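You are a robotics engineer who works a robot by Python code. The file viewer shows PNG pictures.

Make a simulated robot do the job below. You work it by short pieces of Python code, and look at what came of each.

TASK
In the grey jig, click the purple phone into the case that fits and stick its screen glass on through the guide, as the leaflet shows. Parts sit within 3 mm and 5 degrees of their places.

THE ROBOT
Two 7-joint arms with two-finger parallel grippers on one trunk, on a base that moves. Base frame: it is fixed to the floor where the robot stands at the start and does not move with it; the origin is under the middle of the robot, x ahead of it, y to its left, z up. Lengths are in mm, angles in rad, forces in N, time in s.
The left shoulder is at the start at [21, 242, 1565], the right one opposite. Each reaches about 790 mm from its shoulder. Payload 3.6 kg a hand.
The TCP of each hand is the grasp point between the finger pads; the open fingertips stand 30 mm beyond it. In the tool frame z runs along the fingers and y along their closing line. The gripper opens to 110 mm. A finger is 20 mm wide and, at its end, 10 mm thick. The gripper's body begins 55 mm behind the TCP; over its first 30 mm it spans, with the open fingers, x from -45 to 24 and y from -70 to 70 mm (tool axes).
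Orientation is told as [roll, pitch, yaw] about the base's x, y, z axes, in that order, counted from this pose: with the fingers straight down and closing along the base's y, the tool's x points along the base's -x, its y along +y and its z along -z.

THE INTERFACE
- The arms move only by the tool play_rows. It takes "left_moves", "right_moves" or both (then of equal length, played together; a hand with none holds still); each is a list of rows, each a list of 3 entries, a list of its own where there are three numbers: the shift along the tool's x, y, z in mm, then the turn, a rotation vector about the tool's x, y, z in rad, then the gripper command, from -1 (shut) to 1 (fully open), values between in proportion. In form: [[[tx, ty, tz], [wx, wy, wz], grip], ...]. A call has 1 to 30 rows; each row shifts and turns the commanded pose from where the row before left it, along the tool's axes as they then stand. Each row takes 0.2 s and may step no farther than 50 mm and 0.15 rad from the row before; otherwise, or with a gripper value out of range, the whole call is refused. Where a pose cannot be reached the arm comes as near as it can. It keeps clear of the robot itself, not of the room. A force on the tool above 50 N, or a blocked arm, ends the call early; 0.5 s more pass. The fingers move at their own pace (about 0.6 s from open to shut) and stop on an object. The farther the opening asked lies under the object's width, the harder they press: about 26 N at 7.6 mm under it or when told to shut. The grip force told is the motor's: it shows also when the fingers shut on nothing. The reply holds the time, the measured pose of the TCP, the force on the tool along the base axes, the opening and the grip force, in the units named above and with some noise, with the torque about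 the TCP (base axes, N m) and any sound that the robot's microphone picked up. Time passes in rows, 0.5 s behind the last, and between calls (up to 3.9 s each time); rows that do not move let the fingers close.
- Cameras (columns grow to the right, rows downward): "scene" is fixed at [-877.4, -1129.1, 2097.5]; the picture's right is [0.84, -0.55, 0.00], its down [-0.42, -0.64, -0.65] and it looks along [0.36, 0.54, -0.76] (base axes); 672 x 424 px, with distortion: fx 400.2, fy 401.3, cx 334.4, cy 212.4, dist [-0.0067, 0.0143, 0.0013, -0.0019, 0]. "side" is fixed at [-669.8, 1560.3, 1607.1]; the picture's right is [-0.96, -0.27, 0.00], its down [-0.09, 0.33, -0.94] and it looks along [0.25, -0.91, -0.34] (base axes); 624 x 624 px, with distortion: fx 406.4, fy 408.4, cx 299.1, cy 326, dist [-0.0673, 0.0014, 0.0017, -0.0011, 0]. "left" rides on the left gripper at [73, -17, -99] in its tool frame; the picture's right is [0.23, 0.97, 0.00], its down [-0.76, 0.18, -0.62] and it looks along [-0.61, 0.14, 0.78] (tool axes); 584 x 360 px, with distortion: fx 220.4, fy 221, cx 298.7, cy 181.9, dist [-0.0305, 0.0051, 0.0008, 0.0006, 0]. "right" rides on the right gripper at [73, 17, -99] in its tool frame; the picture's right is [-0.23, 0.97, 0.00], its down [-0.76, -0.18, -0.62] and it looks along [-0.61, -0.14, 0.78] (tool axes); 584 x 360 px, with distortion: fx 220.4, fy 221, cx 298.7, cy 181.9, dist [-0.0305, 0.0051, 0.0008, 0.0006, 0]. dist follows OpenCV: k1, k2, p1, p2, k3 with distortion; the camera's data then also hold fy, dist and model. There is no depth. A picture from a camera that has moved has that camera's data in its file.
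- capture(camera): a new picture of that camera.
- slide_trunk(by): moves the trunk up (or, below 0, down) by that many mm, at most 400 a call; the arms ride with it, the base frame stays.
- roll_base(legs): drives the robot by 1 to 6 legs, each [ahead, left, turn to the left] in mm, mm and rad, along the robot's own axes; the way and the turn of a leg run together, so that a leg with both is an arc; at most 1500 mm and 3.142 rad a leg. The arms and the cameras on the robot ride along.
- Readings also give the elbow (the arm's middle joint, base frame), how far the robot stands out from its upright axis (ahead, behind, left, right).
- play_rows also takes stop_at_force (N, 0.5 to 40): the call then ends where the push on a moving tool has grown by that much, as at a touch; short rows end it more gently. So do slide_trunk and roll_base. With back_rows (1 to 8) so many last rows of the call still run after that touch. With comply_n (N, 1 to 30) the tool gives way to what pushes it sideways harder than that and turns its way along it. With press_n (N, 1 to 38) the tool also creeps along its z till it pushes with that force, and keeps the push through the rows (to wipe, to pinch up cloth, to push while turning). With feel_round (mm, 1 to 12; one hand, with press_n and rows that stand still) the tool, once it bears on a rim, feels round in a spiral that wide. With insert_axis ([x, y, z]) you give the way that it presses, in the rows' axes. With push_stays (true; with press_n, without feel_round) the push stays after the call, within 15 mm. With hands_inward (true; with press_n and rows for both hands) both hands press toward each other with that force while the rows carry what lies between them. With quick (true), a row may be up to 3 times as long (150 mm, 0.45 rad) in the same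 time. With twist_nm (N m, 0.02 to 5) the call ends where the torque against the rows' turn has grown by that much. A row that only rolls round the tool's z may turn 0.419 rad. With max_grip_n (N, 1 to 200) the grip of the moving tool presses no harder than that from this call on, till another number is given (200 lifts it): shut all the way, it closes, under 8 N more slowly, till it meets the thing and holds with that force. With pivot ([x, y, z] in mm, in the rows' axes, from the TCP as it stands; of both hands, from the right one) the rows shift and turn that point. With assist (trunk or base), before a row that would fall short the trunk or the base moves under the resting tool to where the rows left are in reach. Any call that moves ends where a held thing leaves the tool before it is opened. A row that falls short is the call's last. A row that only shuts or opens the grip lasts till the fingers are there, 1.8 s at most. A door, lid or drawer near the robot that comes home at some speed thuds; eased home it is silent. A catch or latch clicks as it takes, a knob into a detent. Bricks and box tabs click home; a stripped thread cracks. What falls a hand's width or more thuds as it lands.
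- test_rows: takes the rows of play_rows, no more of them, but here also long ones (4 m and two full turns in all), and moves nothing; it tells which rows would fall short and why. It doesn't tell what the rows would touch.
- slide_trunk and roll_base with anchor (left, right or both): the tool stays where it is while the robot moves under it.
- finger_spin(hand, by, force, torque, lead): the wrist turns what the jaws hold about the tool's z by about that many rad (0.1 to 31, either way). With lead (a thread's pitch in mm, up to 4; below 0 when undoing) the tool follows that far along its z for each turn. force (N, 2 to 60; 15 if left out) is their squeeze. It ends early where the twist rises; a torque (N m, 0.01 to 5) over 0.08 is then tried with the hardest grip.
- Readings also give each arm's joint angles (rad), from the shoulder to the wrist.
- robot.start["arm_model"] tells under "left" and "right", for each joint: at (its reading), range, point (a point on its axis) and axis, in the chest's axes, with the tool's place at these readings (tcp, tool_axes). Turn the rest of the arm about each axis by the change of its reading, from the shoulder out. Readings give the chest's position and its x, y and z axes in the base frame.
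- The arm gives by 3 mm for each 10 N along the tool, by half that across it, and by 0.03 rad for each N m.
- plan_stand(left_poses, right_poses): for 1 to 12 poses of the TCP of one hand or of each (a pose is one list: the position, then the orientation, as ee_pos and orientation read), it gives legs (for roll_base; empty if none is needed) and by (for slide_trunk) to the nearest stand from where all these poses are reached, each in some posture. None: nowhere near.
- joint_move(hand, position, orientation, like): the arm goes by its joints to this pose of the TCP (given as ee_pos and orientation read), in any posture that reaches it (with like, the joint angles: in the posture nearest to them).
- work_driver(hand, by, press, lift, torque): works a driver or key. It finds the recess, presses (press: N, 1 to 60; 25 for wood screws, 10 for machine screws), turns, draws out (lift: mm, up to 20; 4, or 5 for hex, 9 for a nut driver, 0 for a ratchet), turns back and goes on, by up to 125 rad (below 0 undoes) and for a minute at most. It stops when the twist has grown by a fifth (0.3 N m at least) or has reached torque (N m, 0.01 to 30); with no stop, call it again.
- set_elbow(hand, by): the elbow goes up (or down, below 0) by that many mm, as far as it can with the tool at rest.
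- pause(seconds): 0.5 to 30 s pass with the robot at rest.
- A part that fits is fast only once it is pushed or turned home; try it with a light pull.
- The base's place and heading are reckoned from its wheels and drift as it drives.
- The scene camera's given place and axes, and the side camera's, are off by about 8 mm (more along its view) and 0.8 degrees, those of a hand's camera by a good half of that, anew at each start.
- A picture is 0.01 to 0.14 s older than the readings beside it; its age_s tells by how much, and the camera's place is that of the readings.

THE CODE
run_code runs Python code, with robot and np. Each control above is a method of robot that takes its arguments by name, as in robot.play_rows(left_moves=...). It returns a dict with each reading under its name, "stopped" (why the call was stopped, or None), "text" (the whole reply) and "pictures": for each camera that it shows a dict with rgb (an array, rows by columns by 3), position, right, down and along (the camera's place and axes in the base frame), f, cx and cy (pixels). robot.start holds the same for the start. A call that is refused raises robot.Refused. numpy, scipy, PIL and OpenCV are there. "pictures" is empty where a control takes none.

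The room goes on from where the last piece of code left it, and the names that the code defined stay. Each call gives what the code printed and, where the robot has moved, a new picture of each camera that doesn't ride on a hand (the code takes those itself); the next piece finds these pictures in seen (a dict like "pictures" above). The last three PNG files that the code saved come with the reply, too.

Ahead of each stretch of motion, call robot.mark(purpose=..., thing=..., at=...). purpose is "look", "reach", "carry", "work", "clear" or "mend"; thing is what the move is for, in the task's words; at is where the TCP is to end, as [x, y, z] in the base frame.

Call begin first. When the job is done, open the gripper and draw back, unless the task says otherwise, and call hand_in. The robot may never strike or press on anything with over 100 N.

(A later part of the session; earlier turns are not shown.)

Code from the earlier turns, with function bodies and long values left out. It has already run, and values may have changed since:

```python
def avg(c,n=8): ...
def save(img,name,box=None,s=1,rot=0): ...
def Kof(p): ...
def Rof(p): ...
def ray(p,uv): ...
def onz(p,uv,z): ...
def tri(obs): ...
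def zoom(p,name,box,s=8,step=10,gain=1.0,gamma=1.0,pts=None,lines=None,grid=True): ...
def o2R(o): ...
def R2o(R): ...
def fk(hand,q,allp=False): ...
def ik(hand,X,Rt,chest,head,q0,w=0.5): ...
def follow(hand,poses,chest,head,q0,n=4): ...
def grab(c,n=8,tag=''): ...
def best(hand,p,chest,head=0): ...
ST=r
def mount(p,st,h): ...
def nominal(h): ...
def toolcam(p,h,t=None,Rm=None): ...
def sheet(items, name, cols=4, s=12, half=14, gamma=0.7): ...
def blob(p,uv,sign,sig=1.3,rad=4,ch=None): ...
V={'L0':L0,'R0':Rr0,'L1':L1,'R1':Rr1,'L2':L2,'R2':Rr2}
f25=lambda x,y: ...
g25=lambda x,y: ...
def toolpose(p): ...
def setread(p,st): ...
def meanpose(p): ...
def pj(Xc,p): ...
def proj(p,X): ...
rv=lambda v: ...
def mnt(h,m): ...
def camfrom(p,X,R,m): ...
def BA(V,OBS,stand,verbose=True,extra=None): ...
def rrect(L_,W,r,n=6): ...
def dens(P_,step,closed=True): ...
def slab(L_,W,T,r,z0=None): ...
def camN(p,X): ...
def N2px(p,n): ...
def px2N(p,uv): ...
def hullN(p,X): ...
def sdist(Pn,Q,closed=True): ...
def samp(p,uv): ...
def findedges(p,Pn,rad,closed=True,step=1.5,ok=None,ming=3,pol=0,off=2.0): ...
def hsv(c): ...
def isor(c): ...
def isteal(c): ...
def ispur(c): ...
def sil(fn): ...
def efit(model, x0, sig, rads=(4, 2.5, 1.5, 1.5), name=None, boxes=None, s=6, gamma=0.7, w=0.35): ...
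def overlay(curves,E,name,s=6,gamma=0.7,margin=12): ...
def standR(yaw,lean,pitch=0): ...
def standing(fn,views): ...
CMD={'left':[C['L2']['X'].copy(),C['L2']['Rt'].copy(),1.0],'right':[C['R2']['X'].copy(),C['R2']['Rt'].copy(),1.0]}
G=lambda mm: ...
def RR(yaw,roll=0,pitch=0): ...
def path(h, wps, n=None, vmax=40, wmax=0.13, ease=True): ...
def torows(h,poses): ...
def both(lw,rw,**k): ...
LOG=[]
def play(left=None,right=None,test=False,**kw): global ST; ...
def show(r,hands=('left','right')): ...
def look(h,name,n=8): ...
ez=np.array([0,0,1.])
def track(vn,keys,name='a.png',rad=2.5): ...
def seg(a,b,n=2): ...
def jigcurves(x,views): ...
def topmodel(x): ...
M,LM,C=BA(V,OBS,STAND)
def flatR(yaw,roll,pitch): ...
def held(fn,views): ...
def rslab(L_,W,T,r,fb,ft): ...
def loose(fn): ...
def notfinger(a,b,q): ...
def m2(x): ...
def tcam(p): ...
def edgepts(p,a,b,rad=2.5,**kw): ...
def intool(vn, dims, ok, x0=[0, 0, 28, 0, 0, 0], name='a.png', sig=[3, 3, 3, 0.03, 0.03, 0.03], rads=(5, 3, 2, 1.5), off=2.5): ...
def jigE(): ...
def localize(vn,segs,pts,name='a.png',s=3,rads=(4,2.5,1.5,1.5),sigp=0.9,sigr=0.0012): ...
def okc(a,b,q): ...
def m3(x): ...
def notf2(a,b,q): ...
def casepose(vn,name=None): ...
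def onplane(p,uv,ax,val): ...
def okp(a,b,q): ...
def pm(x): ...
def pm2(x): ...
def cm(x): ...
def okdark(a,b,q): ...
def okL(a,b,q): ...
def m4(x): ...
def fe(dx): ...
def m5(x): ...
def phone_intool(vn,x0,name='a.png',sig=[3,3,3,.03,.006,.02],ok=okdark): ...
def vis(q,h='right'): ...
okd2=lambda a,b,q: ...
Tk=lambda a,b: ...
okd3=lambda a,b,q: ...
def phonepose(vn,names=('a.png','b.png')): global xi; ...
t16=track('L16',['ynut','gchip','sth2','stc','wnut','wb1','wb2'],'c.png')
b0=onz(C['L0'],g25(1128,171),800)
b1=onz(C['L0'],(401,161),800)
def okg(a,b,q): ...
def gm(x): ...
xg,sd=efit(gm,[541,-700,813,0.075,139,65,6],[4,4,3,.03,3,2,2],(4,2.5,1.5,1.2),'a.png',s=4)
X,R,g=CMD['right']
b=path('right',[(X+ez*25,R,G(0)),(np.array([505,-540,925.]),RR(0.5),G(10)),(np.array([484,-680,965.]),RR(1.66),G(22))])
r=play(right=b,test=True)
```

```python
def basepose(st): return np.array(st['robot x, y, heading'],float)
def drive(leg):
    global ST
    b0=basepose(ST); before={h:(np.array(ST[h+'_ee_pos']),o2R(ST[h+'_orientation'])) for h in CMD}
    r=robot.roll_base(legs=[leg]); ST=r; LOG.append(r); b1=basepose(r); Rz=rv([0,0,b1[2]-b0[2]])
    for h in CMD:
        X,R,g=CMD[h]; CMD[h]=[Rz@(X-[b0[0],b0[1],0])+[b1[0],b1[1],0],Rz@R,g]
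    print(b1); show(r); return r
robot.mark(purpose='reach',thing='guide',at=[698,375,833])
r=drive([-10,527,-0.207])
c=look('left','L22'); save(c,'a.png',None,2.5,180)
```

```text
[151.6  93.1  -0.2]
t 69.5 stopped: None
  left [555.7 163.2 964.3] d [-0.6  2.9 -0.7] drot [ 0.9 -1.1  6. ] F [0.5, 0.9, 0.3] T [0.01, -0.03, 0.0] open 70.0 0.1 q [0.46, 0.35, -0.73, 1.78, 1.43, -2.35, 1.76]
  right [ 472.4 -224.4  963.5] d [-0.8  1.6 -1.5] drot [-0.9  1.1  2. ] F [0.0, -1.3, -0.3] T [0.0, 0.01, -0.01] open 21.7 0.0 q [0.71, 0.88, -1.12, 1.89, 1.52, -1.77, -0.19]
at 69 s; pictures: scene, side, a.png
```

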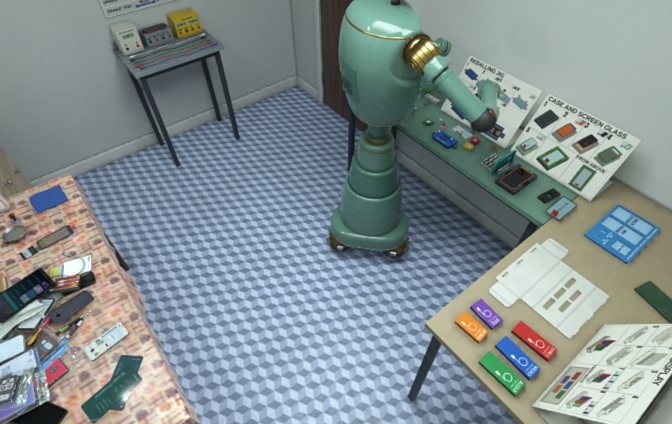

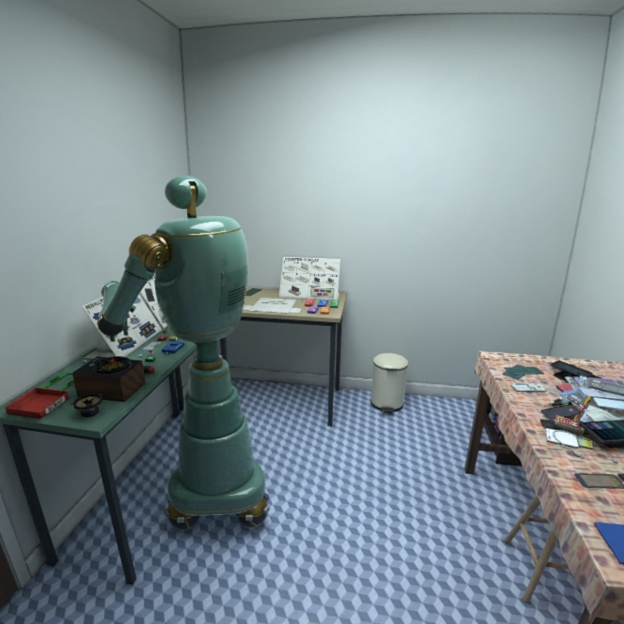

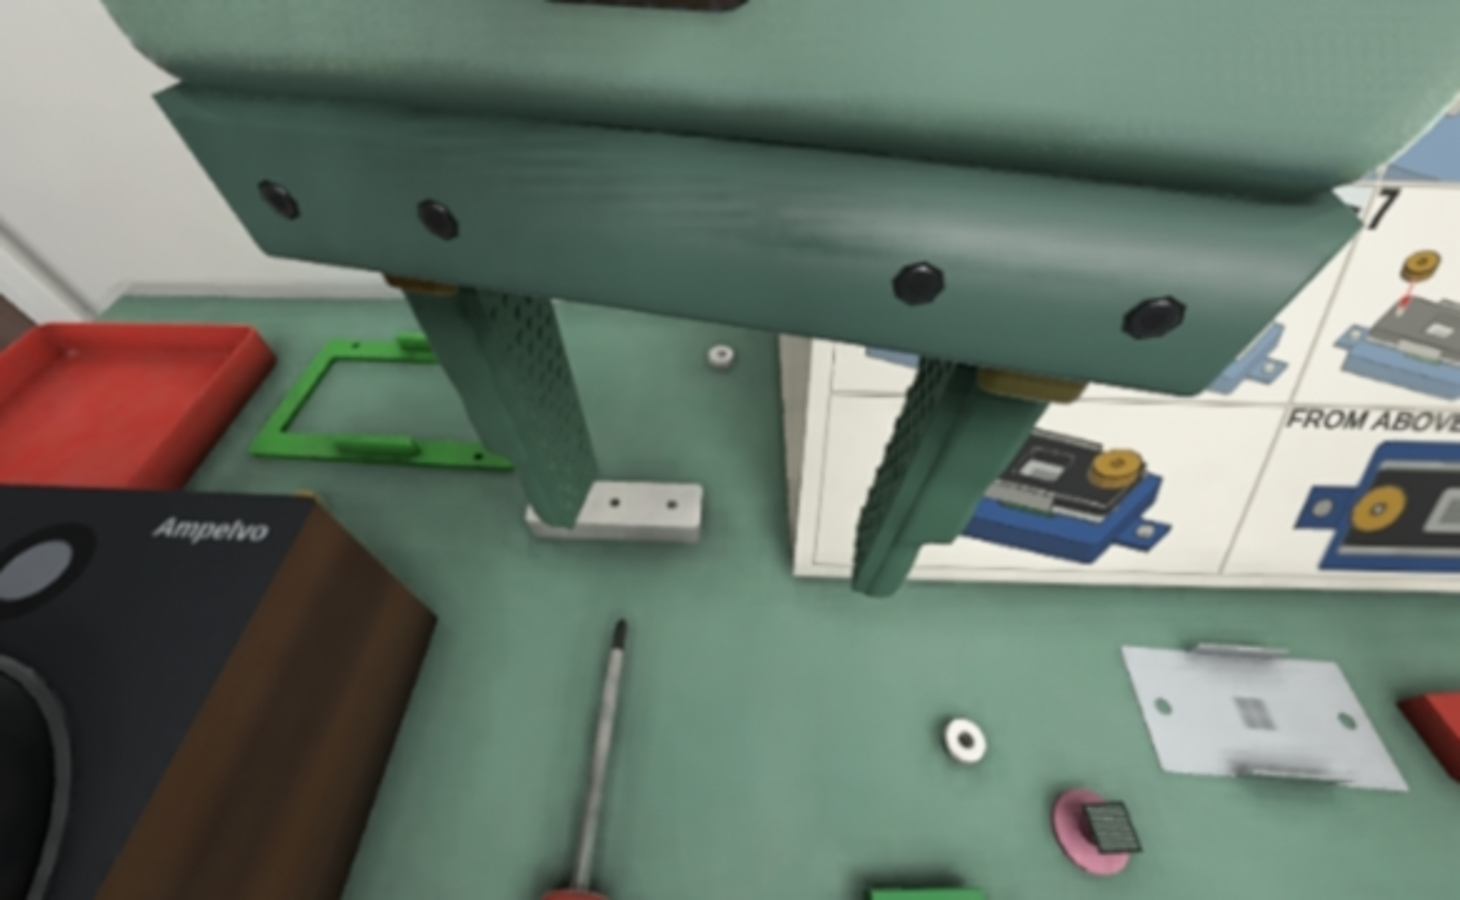

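```python
c=C['L22']
h1=blob(c,f25(478,456),-1,1.1,3); h2=blob(c,f25(355,345),-1,1.0,3)
A,B=onz(c,h1,804),onz(c,h2,804); print('holes',A,B,np.linalg.norm(A-B),(A+B)/2,np.arctan2(*(B-A)[1::-1])-np.arctan2(-90,120))
print('corners',[onz(c,f25(*u),804) for u in [(249,449),(331,340),(515,464)]])
print('wall',[onz(c,f25(*u),800) for u in [(125,294),(380,299)]])
print('speaker',onz(c,f25(437,617),800),onz(c,f25(316,497),895))
print('tray',onz(c,f25(275,358),800), 'wb',[onz(c,f25(*u),814.5) for u in [(672,504),(614,502)]],LM['wb1'],LM['wb2'])
zoom(c,'a.png',(365,160,495,240),10,gamma=0.8)
```

```text
holes [655.7 317.3 804. ] [735.6 443.6 804. ] 149.42952619431793 [695.6 380.5 804. ] 1.6502766490271323
corners [array([640.5, 458. , 804. ]), array([738.5, 464.7, 804. ]), array([653.6, 294. , 804. ])]
wall [array([770.8, 670.8, 800. ]), array([792. , 458.8, 800. ])]
speaker [562.4 300.4 800. ] [568.5 309.9 895. ]
tray [719.4 498.8 800. ] wb [array([633.9, 197. , 814.5]), array([630.6, 227.4, 814.5])] [632.6 192.6 814.4] [629.9 222.  814.6]
at 69 s; pictures: a.png
```

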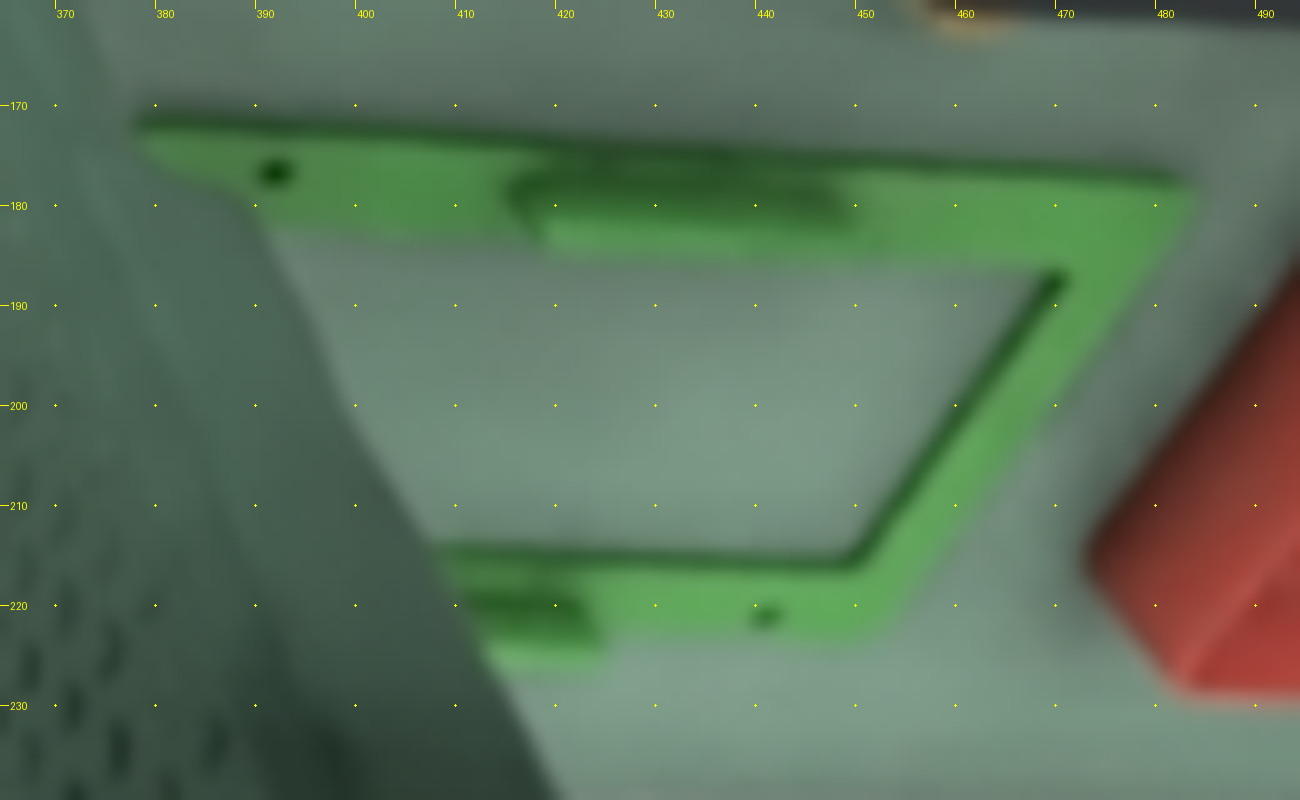

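```python
Xm,Rm=meanpose(V['L22']); 
CMD['left']=[Xm+[0,0.8,0],rv([0,0,0.004])@CMD['left'][1],CMD['left'][2]]
gyaw=1.648-np.pi
a=path('left',[(np.array([640,275,950.]),RR(-0.8),G(95)),(np.array([694,380,895.]),RR(gyaw),1)])
for x,r,g in a: print(x,R2o(r)[2].round(2))
r=play(left=a,test=True)
if 'every row' in r['text']:
    r=play(left=a); print(r['stands out'],r['left_elbow'])
    c=look('left','L23'); save(c,'a.png',None,2.5,180)
```

```text
[564.1 173.8 964.2] -0.16
[581.2 194.1 963. ] -0.28
[597.4 214.3 960.8] -0.41
[612.6 234.3 957.8] -0.54
[626.6 254.2 954.2] -0.67
[639.3 273.9 950.2] -0.79
[651.1 293.5 944.8] -0.92
[662.1 312.9 936.8] -1.05
[672.4 332.3 926.7] -1.18
[681.8 351.5 914.9] -1.3
[690.2 370.5 901.8] -1.43
[694. 380. 895.] -1.49
every row is in reach
t 72.5 stopped: None
  left [696.7 379.7 896.8] d [ 2.7 -0.3  1.8] drot [ 2.1 -1.8 -0.4] F [-0.6, -0.7, 0.6] T [0.03, -0.02, -0.04] open 109.8 0.0 q [0.63, 0.58, -0.6, 1.06, 1.29, -1.69, -0.65]
  right [ 472.5 -224.3  963.5] d [-0.7  1.7 -1.5] drot [-2.9  1.3  2. ] F [0.3, 0.0, -0.4] T [-0.01, 0.01, 0.01] open 21.7 0.1 q [0.71, 0.88, -1.12, 1.89, 1.52, -1.77, -0.19]
  >> left joints allow a turn about the tool's z of: [2.269, -4.887]
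[557.0, 289.0, 473.0, 541.0] [422.7, 448.0, 1153.3]
at 73 s; pictures: scene, side, a.png
```

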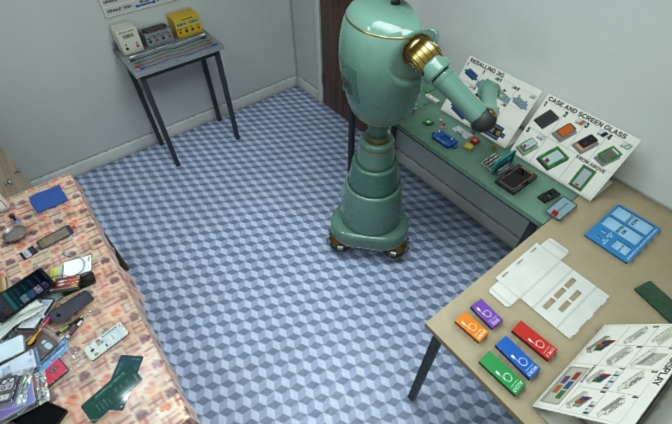

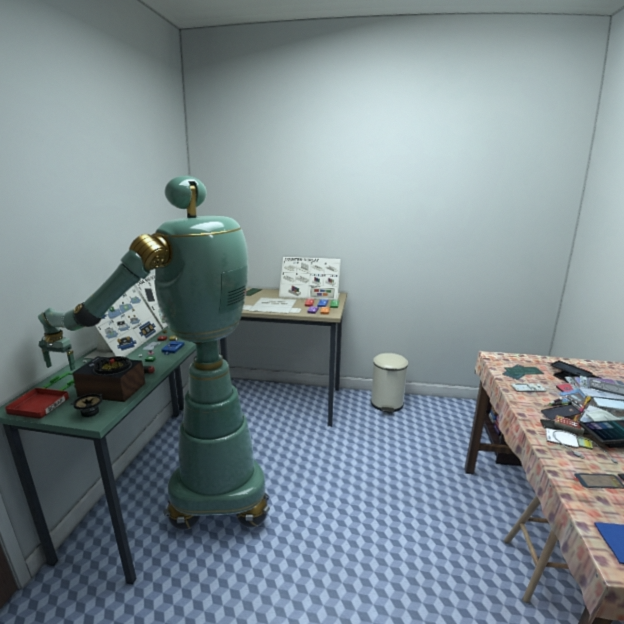

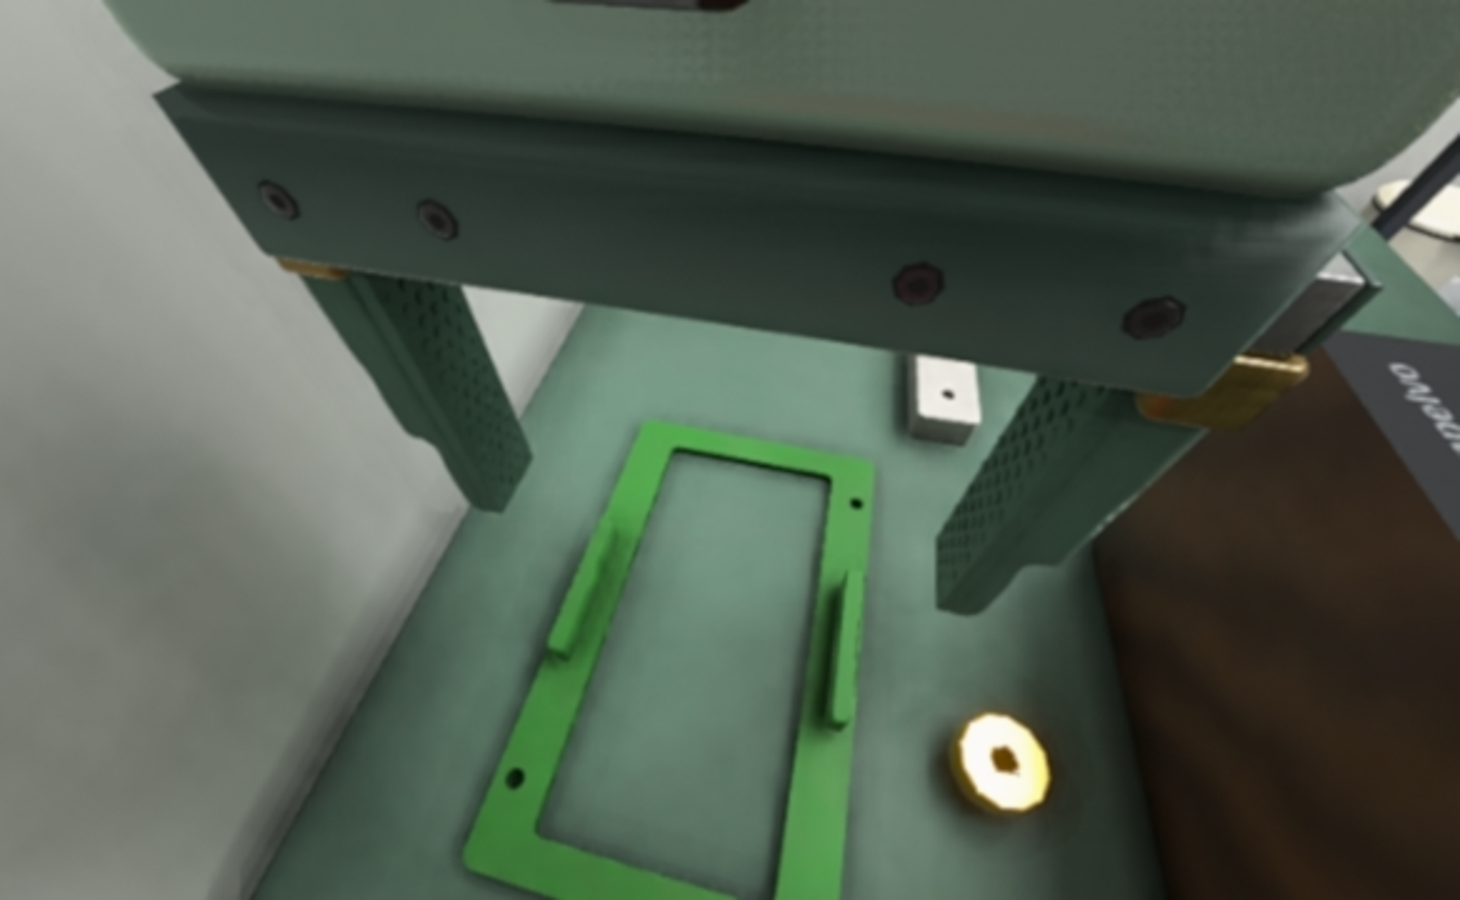

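```python
c=C['L23']; c2=C['L22']
hA=blob(c,f25(514,777),-1,2.2,3); hB=blob(c,f25(856,503),-1,1.5,3)
PA,ra=tri([(c,hA),(c2,h2)]); PB,rb=tri([(c,hB),(c2,h1)]); print(PA,ra,PB,rb,np.linalg.norm(PA-PB))
zoom(c,'b.png',(225,0,410,200),7,gamma=0.8)
def gdcurves(x,views):
    cx,cy,zt,yaw,Lo,Wo,Lw,Ww,th,ro,rh,ri,rl=x
    Tg=lambda a,b:seg(a,b)@rv([0,0,yaw]).T+[cx,cy,zt]
    E={'oL':Tg([-75,Wo/2,0],[-28,Wo/2,0]),'oL2':Tg([35,Wo/2,0],[75,Wo/2,0]),'oR':Tg([-68,-Wo/2,0],[-28,-Wo/2,0]),'oR2':Tg([35,-Wo/2,0],[75,-Wo/2,0]),
       'oF':Tg([Lo/2,-44,0],[Lo/2,44,0]),'oN':Tg([-Lo/2,0,0],[-Lo/2,44,0]),
       'wF':Tg([Lw/2,-30,0],[Lw/2,30,0]),'wFb':Tg([Lw/2,-30,-th],[Lw/2,30,-th]),'wN':Tg([-Lw/2,-10,0],[-Lw/2,30,0]),'wL':Tg([-65,Ww/2,0],[65,Ww/2,0]),'wR':Tg([-65,-Ww/2,0],[65,-Ww/2,0]),
       'wLn':Tg([-65,Ww/2,0],[5,Ww/2,0]),'wNn':Tg([-Lw/2,-30,0],[-Lw/2,30,0]),'oRa':Tg([-75,-Wo/2,0],[-30,-Wo/2,0]),'oNa':Tg([-Lo/2,-44,0],[-Lo/2,44,0]),
       'rL':Tg([-17,ro,rh],[17,ro,rh]),'rR':Tg([-17,-ro,rh],[17,-ro,rh]),'rLi':Tg([-17,ri,rh],[17,ri,rh]),'rRi':Tg([-17,-ri,rh],[17,-ri,rh]),'rRib':Tg([-17,-ri,0],[17,-ri,0]),
       'rRe':Tg([rl/2,-ro+1,rh],[rl/2,-ri-1,rh]),'rRn':Tg([-rl/2,-ro+1,rh],[-rl/2,-ri-1,rh]),'rLn':Tg([-rl/2,ro-1,rh],[-rl/2,ri+1,rh]),'rLs':Tg([-17,ro,rh],[0,ro,rh])}
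    return [(C[v],camN(C[v],E[k]),False,dict(ming=2,step=1.2)) for v,ks in views.items() for k in ks.split()]
ctr=(PA+PB)/2; yw=np.arctan2(*(PB-PA)[1::-1])-np.arctan2(-90,120); print(ctr,yw)
GV={'L23':'oL oL2 oR oR2 oF oN wF wFb wN wL wR rL rR rRi rRe','L22':'wLn wNn oRa oNa oL rLs'}
xgd,sd=efit(lambda x:gdcurves(x,GV),[ctr[0],ctr[1],804,yw,166,102,142,69,4,48,9,43,46],[3,3,1.5,.03,4,4,4,4,2,2,3,2,4],(3,2,1.5,1.2),'a.png',s=4)
print(xgd*np.r_[1,1,1,1000,np.ones(9)],sd)
```

```text
[737.5 445.5 802.3] [array([-0.2, -0.3]), array([-0.1,  0.1])] [656.1 317.6 803.5] [array([-0.1, -0.1]), array([-0.,  0.])] 151.57513109775664
[696.8 381.6 802.9] -1.494244929386721
n [62, 28, 51, 30, 68, 19, 48, 48, 50, 83, 133, 34, 30, 36, 1, 23, 29, 26, 43, 14, 5] med |res| 0.10
[  697.2   381.1   801.6 -1494.2   169.5   104.2   145.9    70.7     0.1    49.2    11.     43.5    43.8] [0.  0.1 0.2 0.  0.2 0.1 0.2 0.1 0.2 0.3 0.8 0.2 1.6]
at 73 s; pictures: b.png, a.png
```

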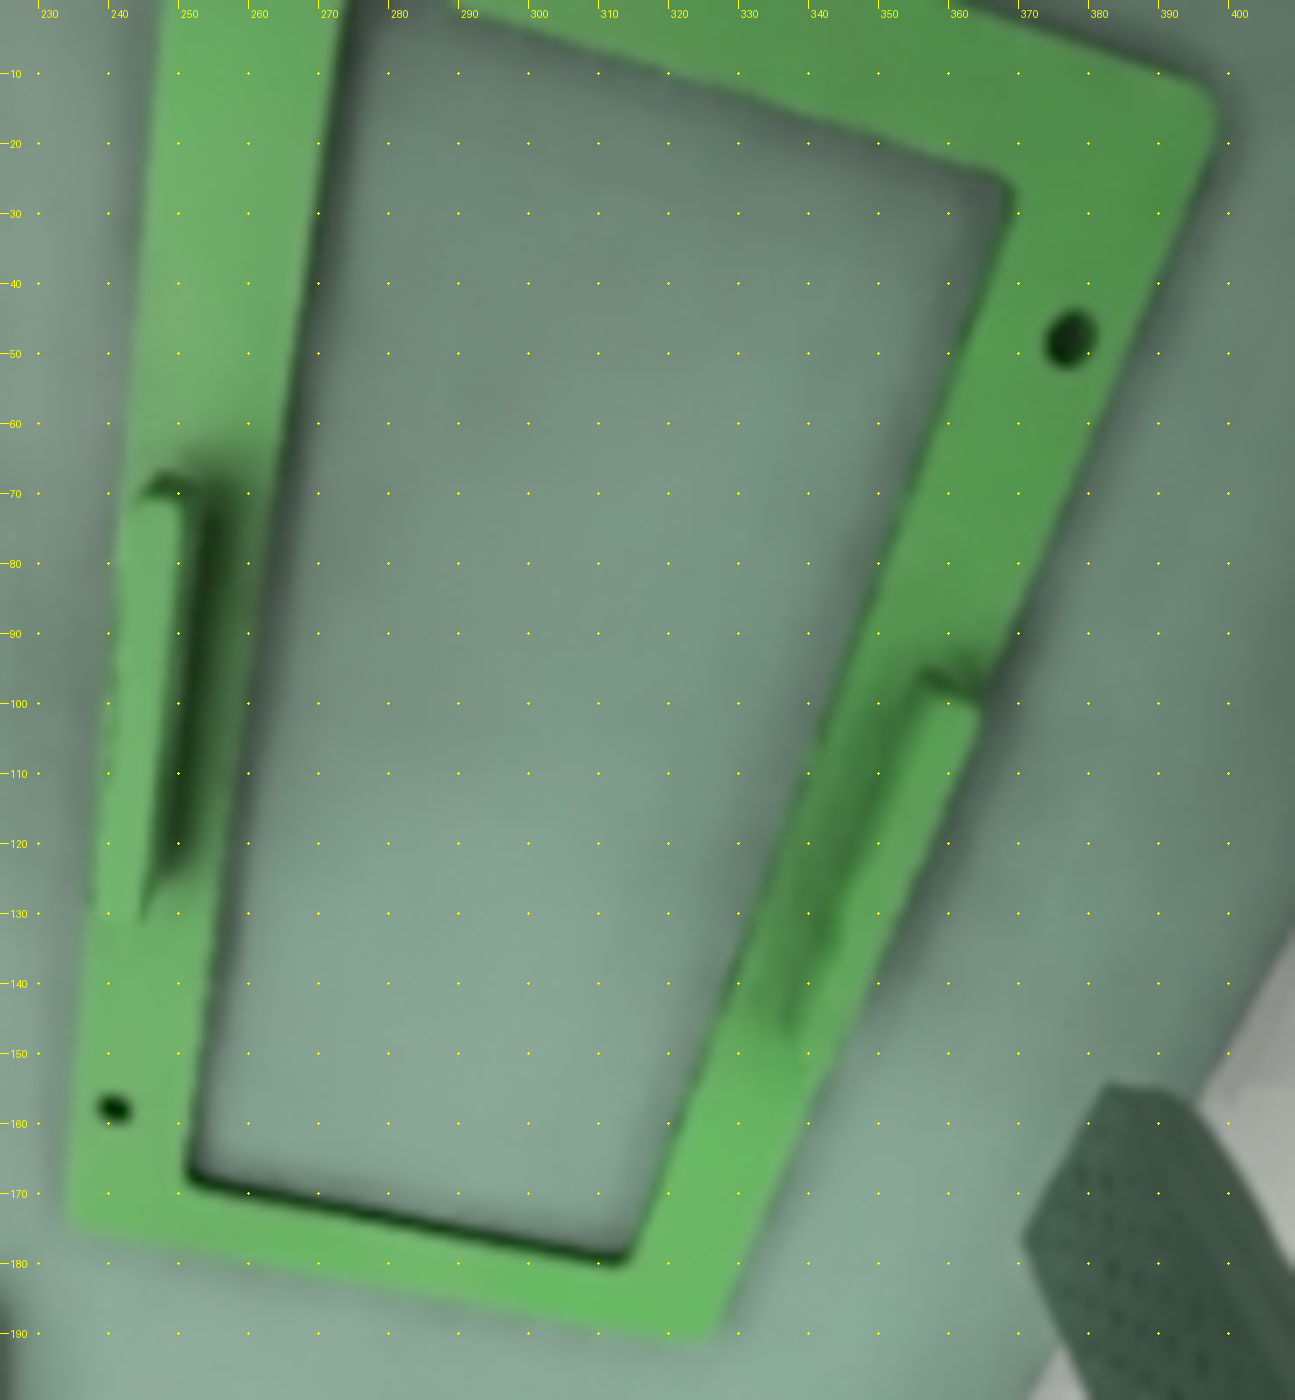

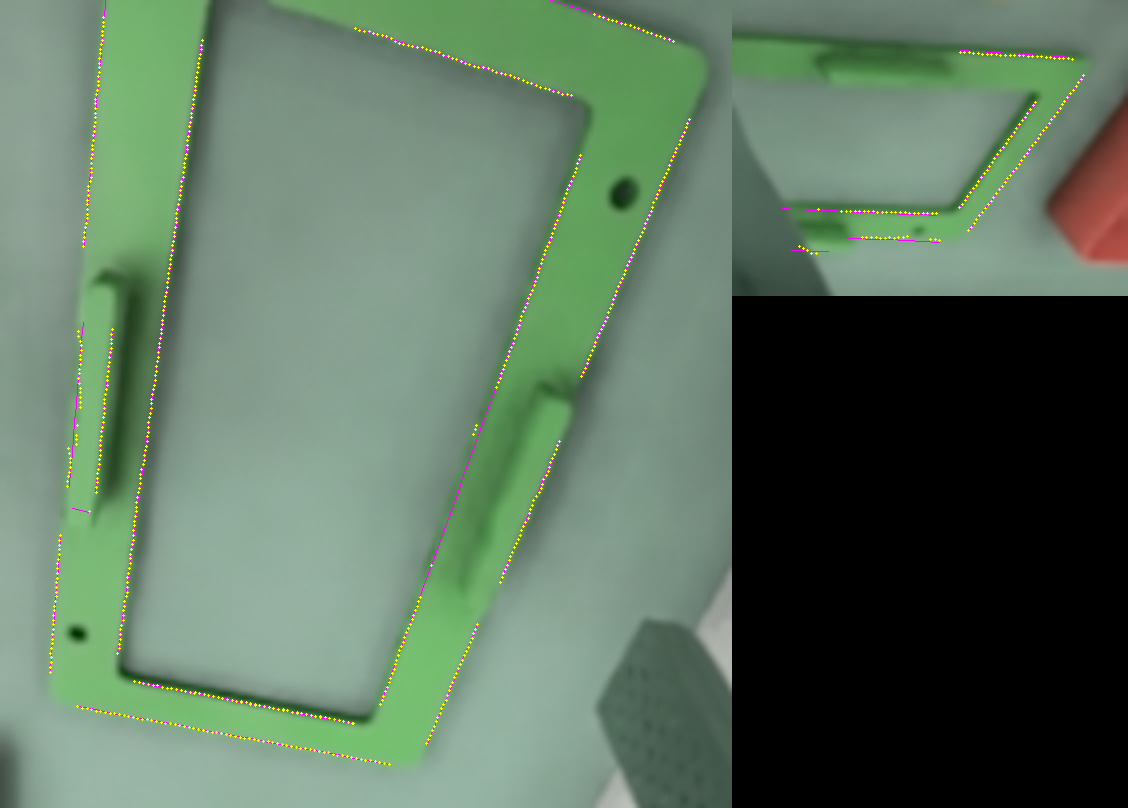

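```python
for z in (802,803,804,805):
    A,B=onz(c,hA,z),onz(c,hB,z); print(z,np.linalg.norm(A-B).round(2),(A+B)/2)
GV2={'L23':'oL oL2 oR oR2 oF oN wF wN wL wR rL rRi'}
x0=xgd.copy(); x0[2]=804
xgd,sd=efit(lambda x:gdcurves(x,GV2),x0,[3,3,.01,.03,4,4,4,4,.01,2,.01,2,.01],(2.5,1.5,1.2)); print(xgd*np.r_[1,1,1,1000,np.ones(9)])
rel=xgd[:3]-c['X']; print('rel',rel,R2o(c['Rt'])*1000)
X,R,g=CMD['left']
tgt=X+rel+ez*(29.6+2.5); Rn=RR(xgd[3])@c['Rt'].T@R
print(tgt)
play(left=path('left',[(tgt+ez*20,Rn,G(108)),(tgt,Rn,G(106))],vmax=22))
c=look('left','L24'); save(c,'a.png',None,2.5,180)
```

```text
802 152.62 [696.9 380.9 802. ]
803 151.82 [696.8 381.3 803. ]
804 151.02 [696.7 381.6 804. ]
805 150.22 [696.6 382.  805. ]
n [63, 29, 51, 30, 68, 19, 48, 50, 85, 135, 34, 36] med |res| 0.09
[  696.9   381.9   804.  -1494.3   167.4   103.    144.1    69.8     0.1    48.5    11.     42.9    43.8]
rel [  1.1   1.9 -93.2] [    1.7     0.9 -1492.2]
[695.1 381.9 833.9]
t 74.1 stopped: None
  left [699.3 380.4 843.6] d [ 4.2 -1.5  9.7] drot [ -1.1 -53.    3.8] F [-0.4, -0.3, 22.6] T [0.01, -1.36, 0.02] open 106.7 1.3 q [0.65, 0.49, -0.63, 0.82, 1.15, -1.42, -0.85]
  right [ 469.9 -224.8  964.4] d [-3.3  1.2 -0.6] drot [-1.1 -0.9  2. ] F [-0.2, 0.4, -0.2] T [-0.01, 0.02, -0.03] open 21.7 0.1 q [0.71, 0.88, -1.12, 1.89, 1.52, -1.77, -0.19]
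  >> left joints allow a turn about the tool's z of: [2.094, -4.014]
at 74 s; pictures: scene, side, a.png
```

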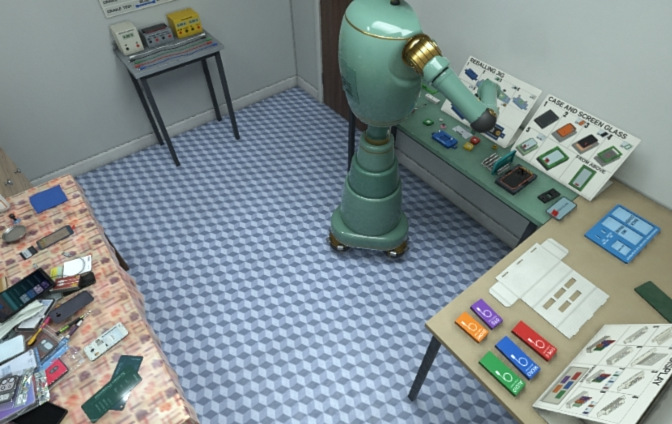

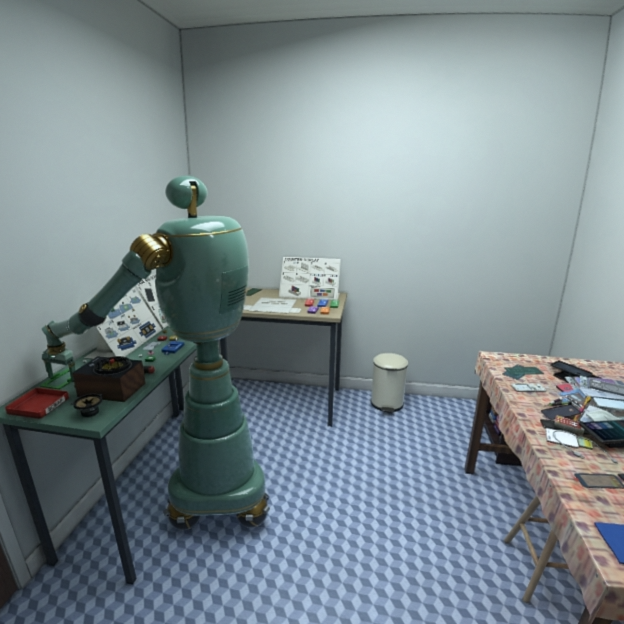

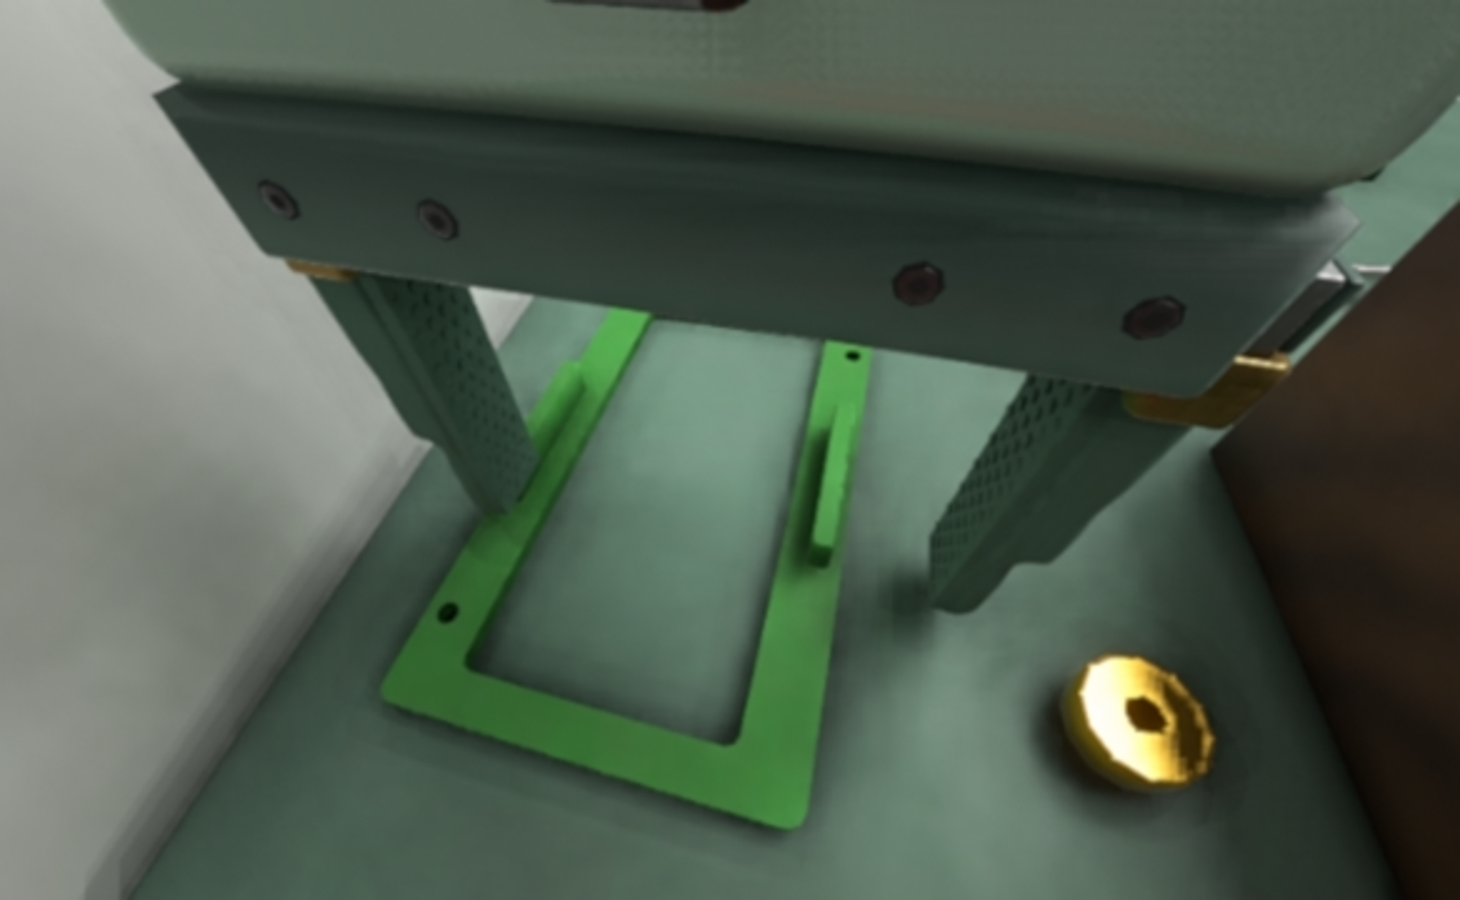

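```python
c=C['L24']
def gdlines(x,cam):
    cx,cy,zt,yaw,Lo,Wo,Lw,Ww,th,ro,rh,ri,rl=x
    Tg=lambda P_:np.array(P_,float)@rv([0,0,yaw]).T+[cx,cy,zt]
    rc=lambda x0,x1,y0,y1,z:proj(cam,dens(Tg([[x0,y0,z],[x1,y0,z],[x1,y1,z],[x0,y1,z],[x0,y0,z]]),8,False))
    return [rc(-Lo/2,Lo/2,-Wo/2,Wo/2,0),rc(-Lw/2,Lw/2,-Ww/2,Ww/2,0),rc(-24,24,ri,ro,rh),rc(-24,24,-ri,-ro,rh)]
zoom(c,'a.png',(150,0,480,260),4,gamma=0.8,lines=gdlines(xgd,c),grid=False)
hA2=blob(c,f25(447,612),-1,2.2,3); hB2=blob(c,f25(852,355),-1,1.5,3)
for z in (804,790,780):
    A,B=onz(c,hA2,z),onz(c,hB2,z); print(z,A,B,np.linalg.norm(A-B).round(1))
print(tri([(c,hA2),(C['L23'],hA)]),tri([(c,hB2),(C['L23'],hB)]))
print('nut',tri([(c,f25(1145,713)),(C['L23'],f25(1004,759))]),onz(C['L23'],f25(1004,759),812),onz(c,f25(1145,713),812))
print(c['X'],R2o(c['Rt']),toolpose(V['L24'])[0]); print(ST['text'])
c2=grab('left',4); save(c2,'b.png',None,2.5,180)
```

```text
804 [760.8 419.6 804. ] [677. 295. 804.] 150.2
790 [770.1 416.4 790. ] [677.5 278.8 790. ] 165.9
780 [776.8 414.2 780. ] [677.9 267.2 780. ] 177.2
(array([704.8, 443. , 892.5]), [array([ 21.2, -11.7]), array([-10.5,   7.8])]) (array([668.5, 365. , 867.8]), [array([-14.3,   3. ]), array([10.2, -1.1])])
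nut (array([603.3, 398.5, 815.6]), [array([-0.1, -0.1]), array([0. , 0.1])]) [601.9 397.5 812. ] [601.3 396.9 812. ]
[698.6 380.7 843.7] [ 0.1 -0.  -1.5] [698.  381.  843.8]
time: 74.1
left_ee_pos: [699.3, 380.4, 843.6]
left_orientation: [0.051, -0.006, -1.492]
left_contact_force: [-0.4, -0.3, 22.6]
left_wrist_torque: [0.01, -1.36, 0.02]
left_opening: 106.7
left_finger_force: 1.3
left_joint angles: [0.646, 0.492, -0.627, 0.817, 1.154, -1.415, -0.852]
left_elbow: [429.7, 423.9, 1144.0]
right_ee_pos: [469.9, -224.8, 964.4]
right_orientation: [-0.001, 0.001, 1.478]
right_contact_force: [-0.2, 0.4, -0.2]
right_wrist_torque: [-0.01, 0.02, -0.03]
right_opening: 21.7
right_finger_force: 0.1
right_joint angles: [0.709, 0.883, -1.122, 1.892, 1.522, -1.768, -0.194]
right_elbow: [242.1, -396.2, 1198.2]
left joints allow a turn about the tool's z of: [2.094, -4.014]
trunk travel left (down, up): [-477.0, 286.0]
robot x, y, heading: [151.6, 92.8, -0.177]
stands out: [558.0, 289.0, 472.0, 542.0]
chest position: [160.6, 89.2, 1363.8]
chest axes: [[0.9839, -0.1754, -0.0343], [0.1755, 0.9845, 0.0013], [0.0335, -0.0072, 0.9994]]
at 74 s; pictures: a.png, b.png
```

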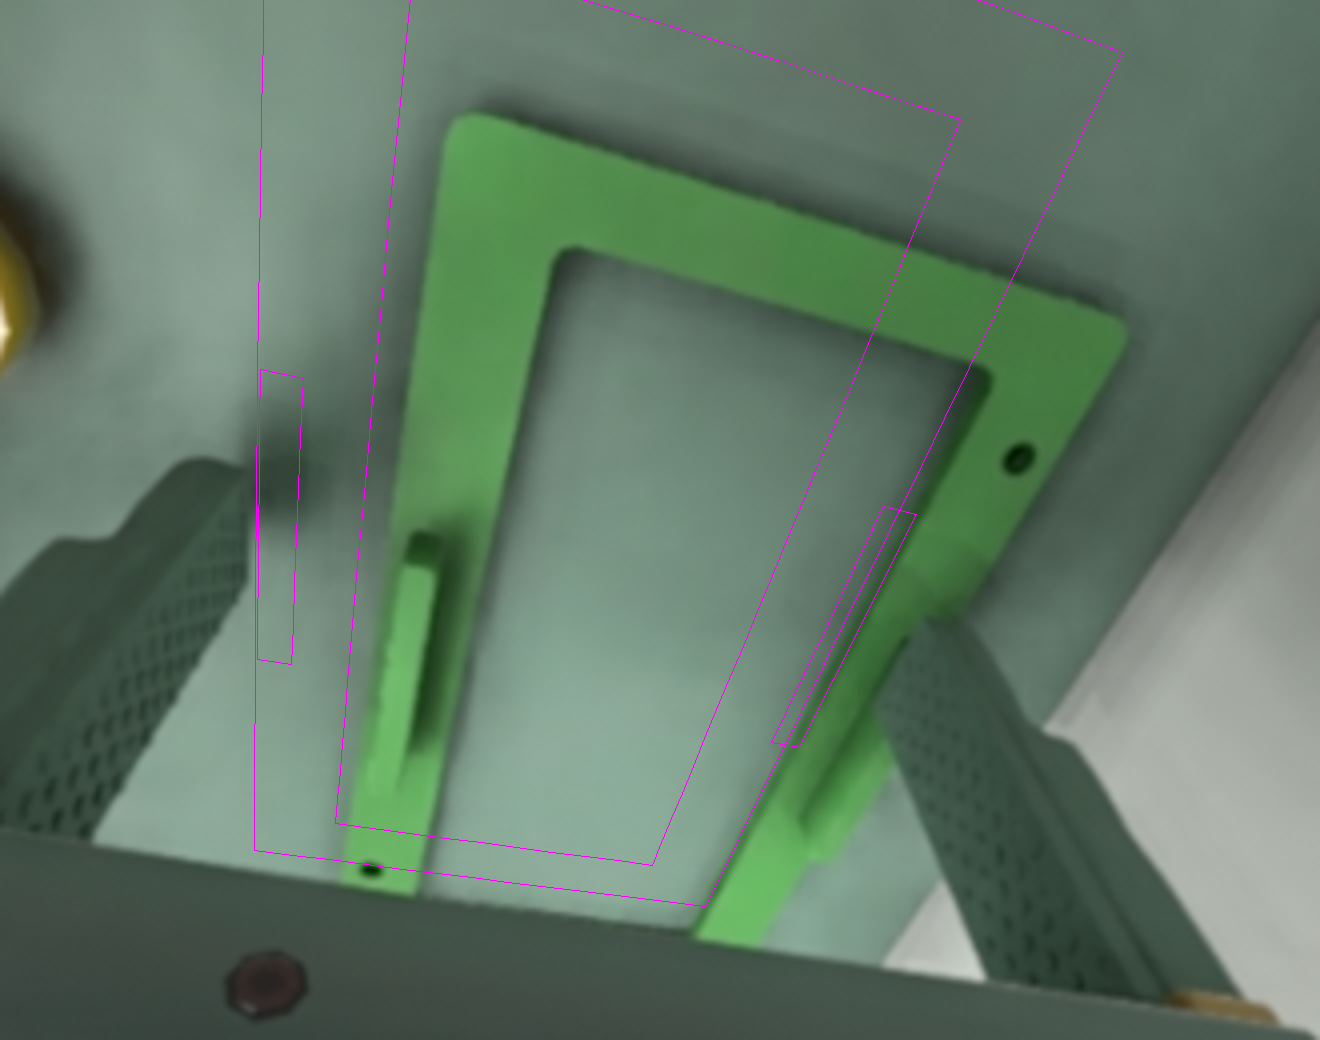

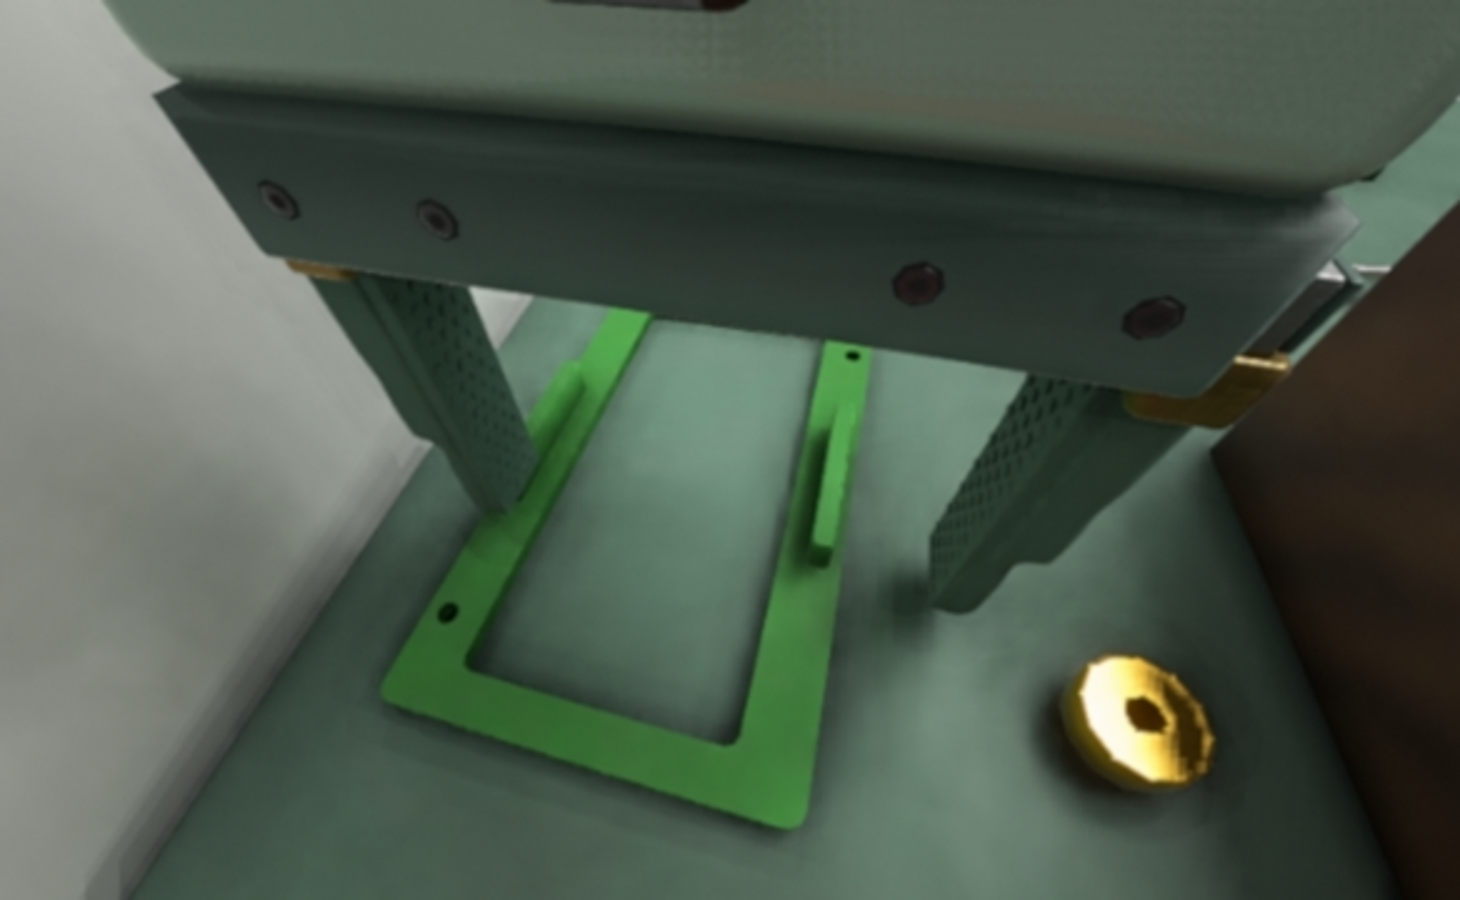

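```python
A,B=onz(c,hA2,804),onz(c,hB2,804); ctr=(A+B)/2; yw=np.arctan2(*(B-A)[1::-1])-np.arctan2(-90,120)
def gd2(x):
    cx,cy,zt,yaw=x; Lo,Wo,Lw,Ww=167.0,102.7,143.7,69.6
    Tg=lambda a,b:seg(a,b)@rv([0,0,yaw]).T+[cx,cy,zt]
    S_=[Tg([-78,Wo/2,0],[-45,Wo/2,0]),Tg([-78,-Wo/2,0],[-28,-Wo/2,0]),Tg([30,-Wo/2,0],[60,-Wo/2,0]),Tg([-Lo/2,-45,0],[-Lo/2,45,0]),Tg([-Lw/2,-30,0],[-Lw/2,30,0]),Tg([-65,-Ww/2,0],[60,-Ww/2,0]),Tg([-65,Ww/2,0],[-30,Ww/2,0]),Tg([30,Ww/2,0],[60,Ww/2,0])]
    return [(c,camN(c,s_),False,dict(ming=2)) for s_ in S_]
xg2,sd=efit(gd2,[ctr[0],ctr[1],804,yw],[3,3,2,.03],(3,2,1.5),'a.png',s=4); print(xg2*[1,1,1,1000],sd)
n=np.array([np.cos(0.075),np.sin(0.075),0])
for v,pts in [('L23',[(252,895),(440,560),(583,308)]),('L24',[(133,895),(290,665),(425,462)])]:
    W_=[onz(C[v],f25(*u),800) for u in pts]; print(v,W_,[round(float((w-xg2[:3])@n),1) for w in W_])
zoom(C['L23'],'b.png',(330,0,560,260),5,gamma=0.8)
zoom(C['L22'],'c.png',(400,200,584,290),7,gamma=0.9)
```

```text
n [39, 62, 18, 109, 69, 91, 37, 18] med |res| 0.10
[  719.2   356.9   803.5 -1519.6] [0.  0.  0.1 0. ]
L23 [array([793.7, 494.2, 800. ]), array([804.1, 390.2, 800. ]), array([820.3, 234.3, 800. ])] [84.6, 87.2, 91.7]
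L24 [array([791.5, 491.3, 800. ]), array([795.4, 443.4, 800. ]), array([802.4, 377. , 800. ])] [82.2, 82.5, 84.5]
at 74 s; pictures: a.png, b.png, c.png
```

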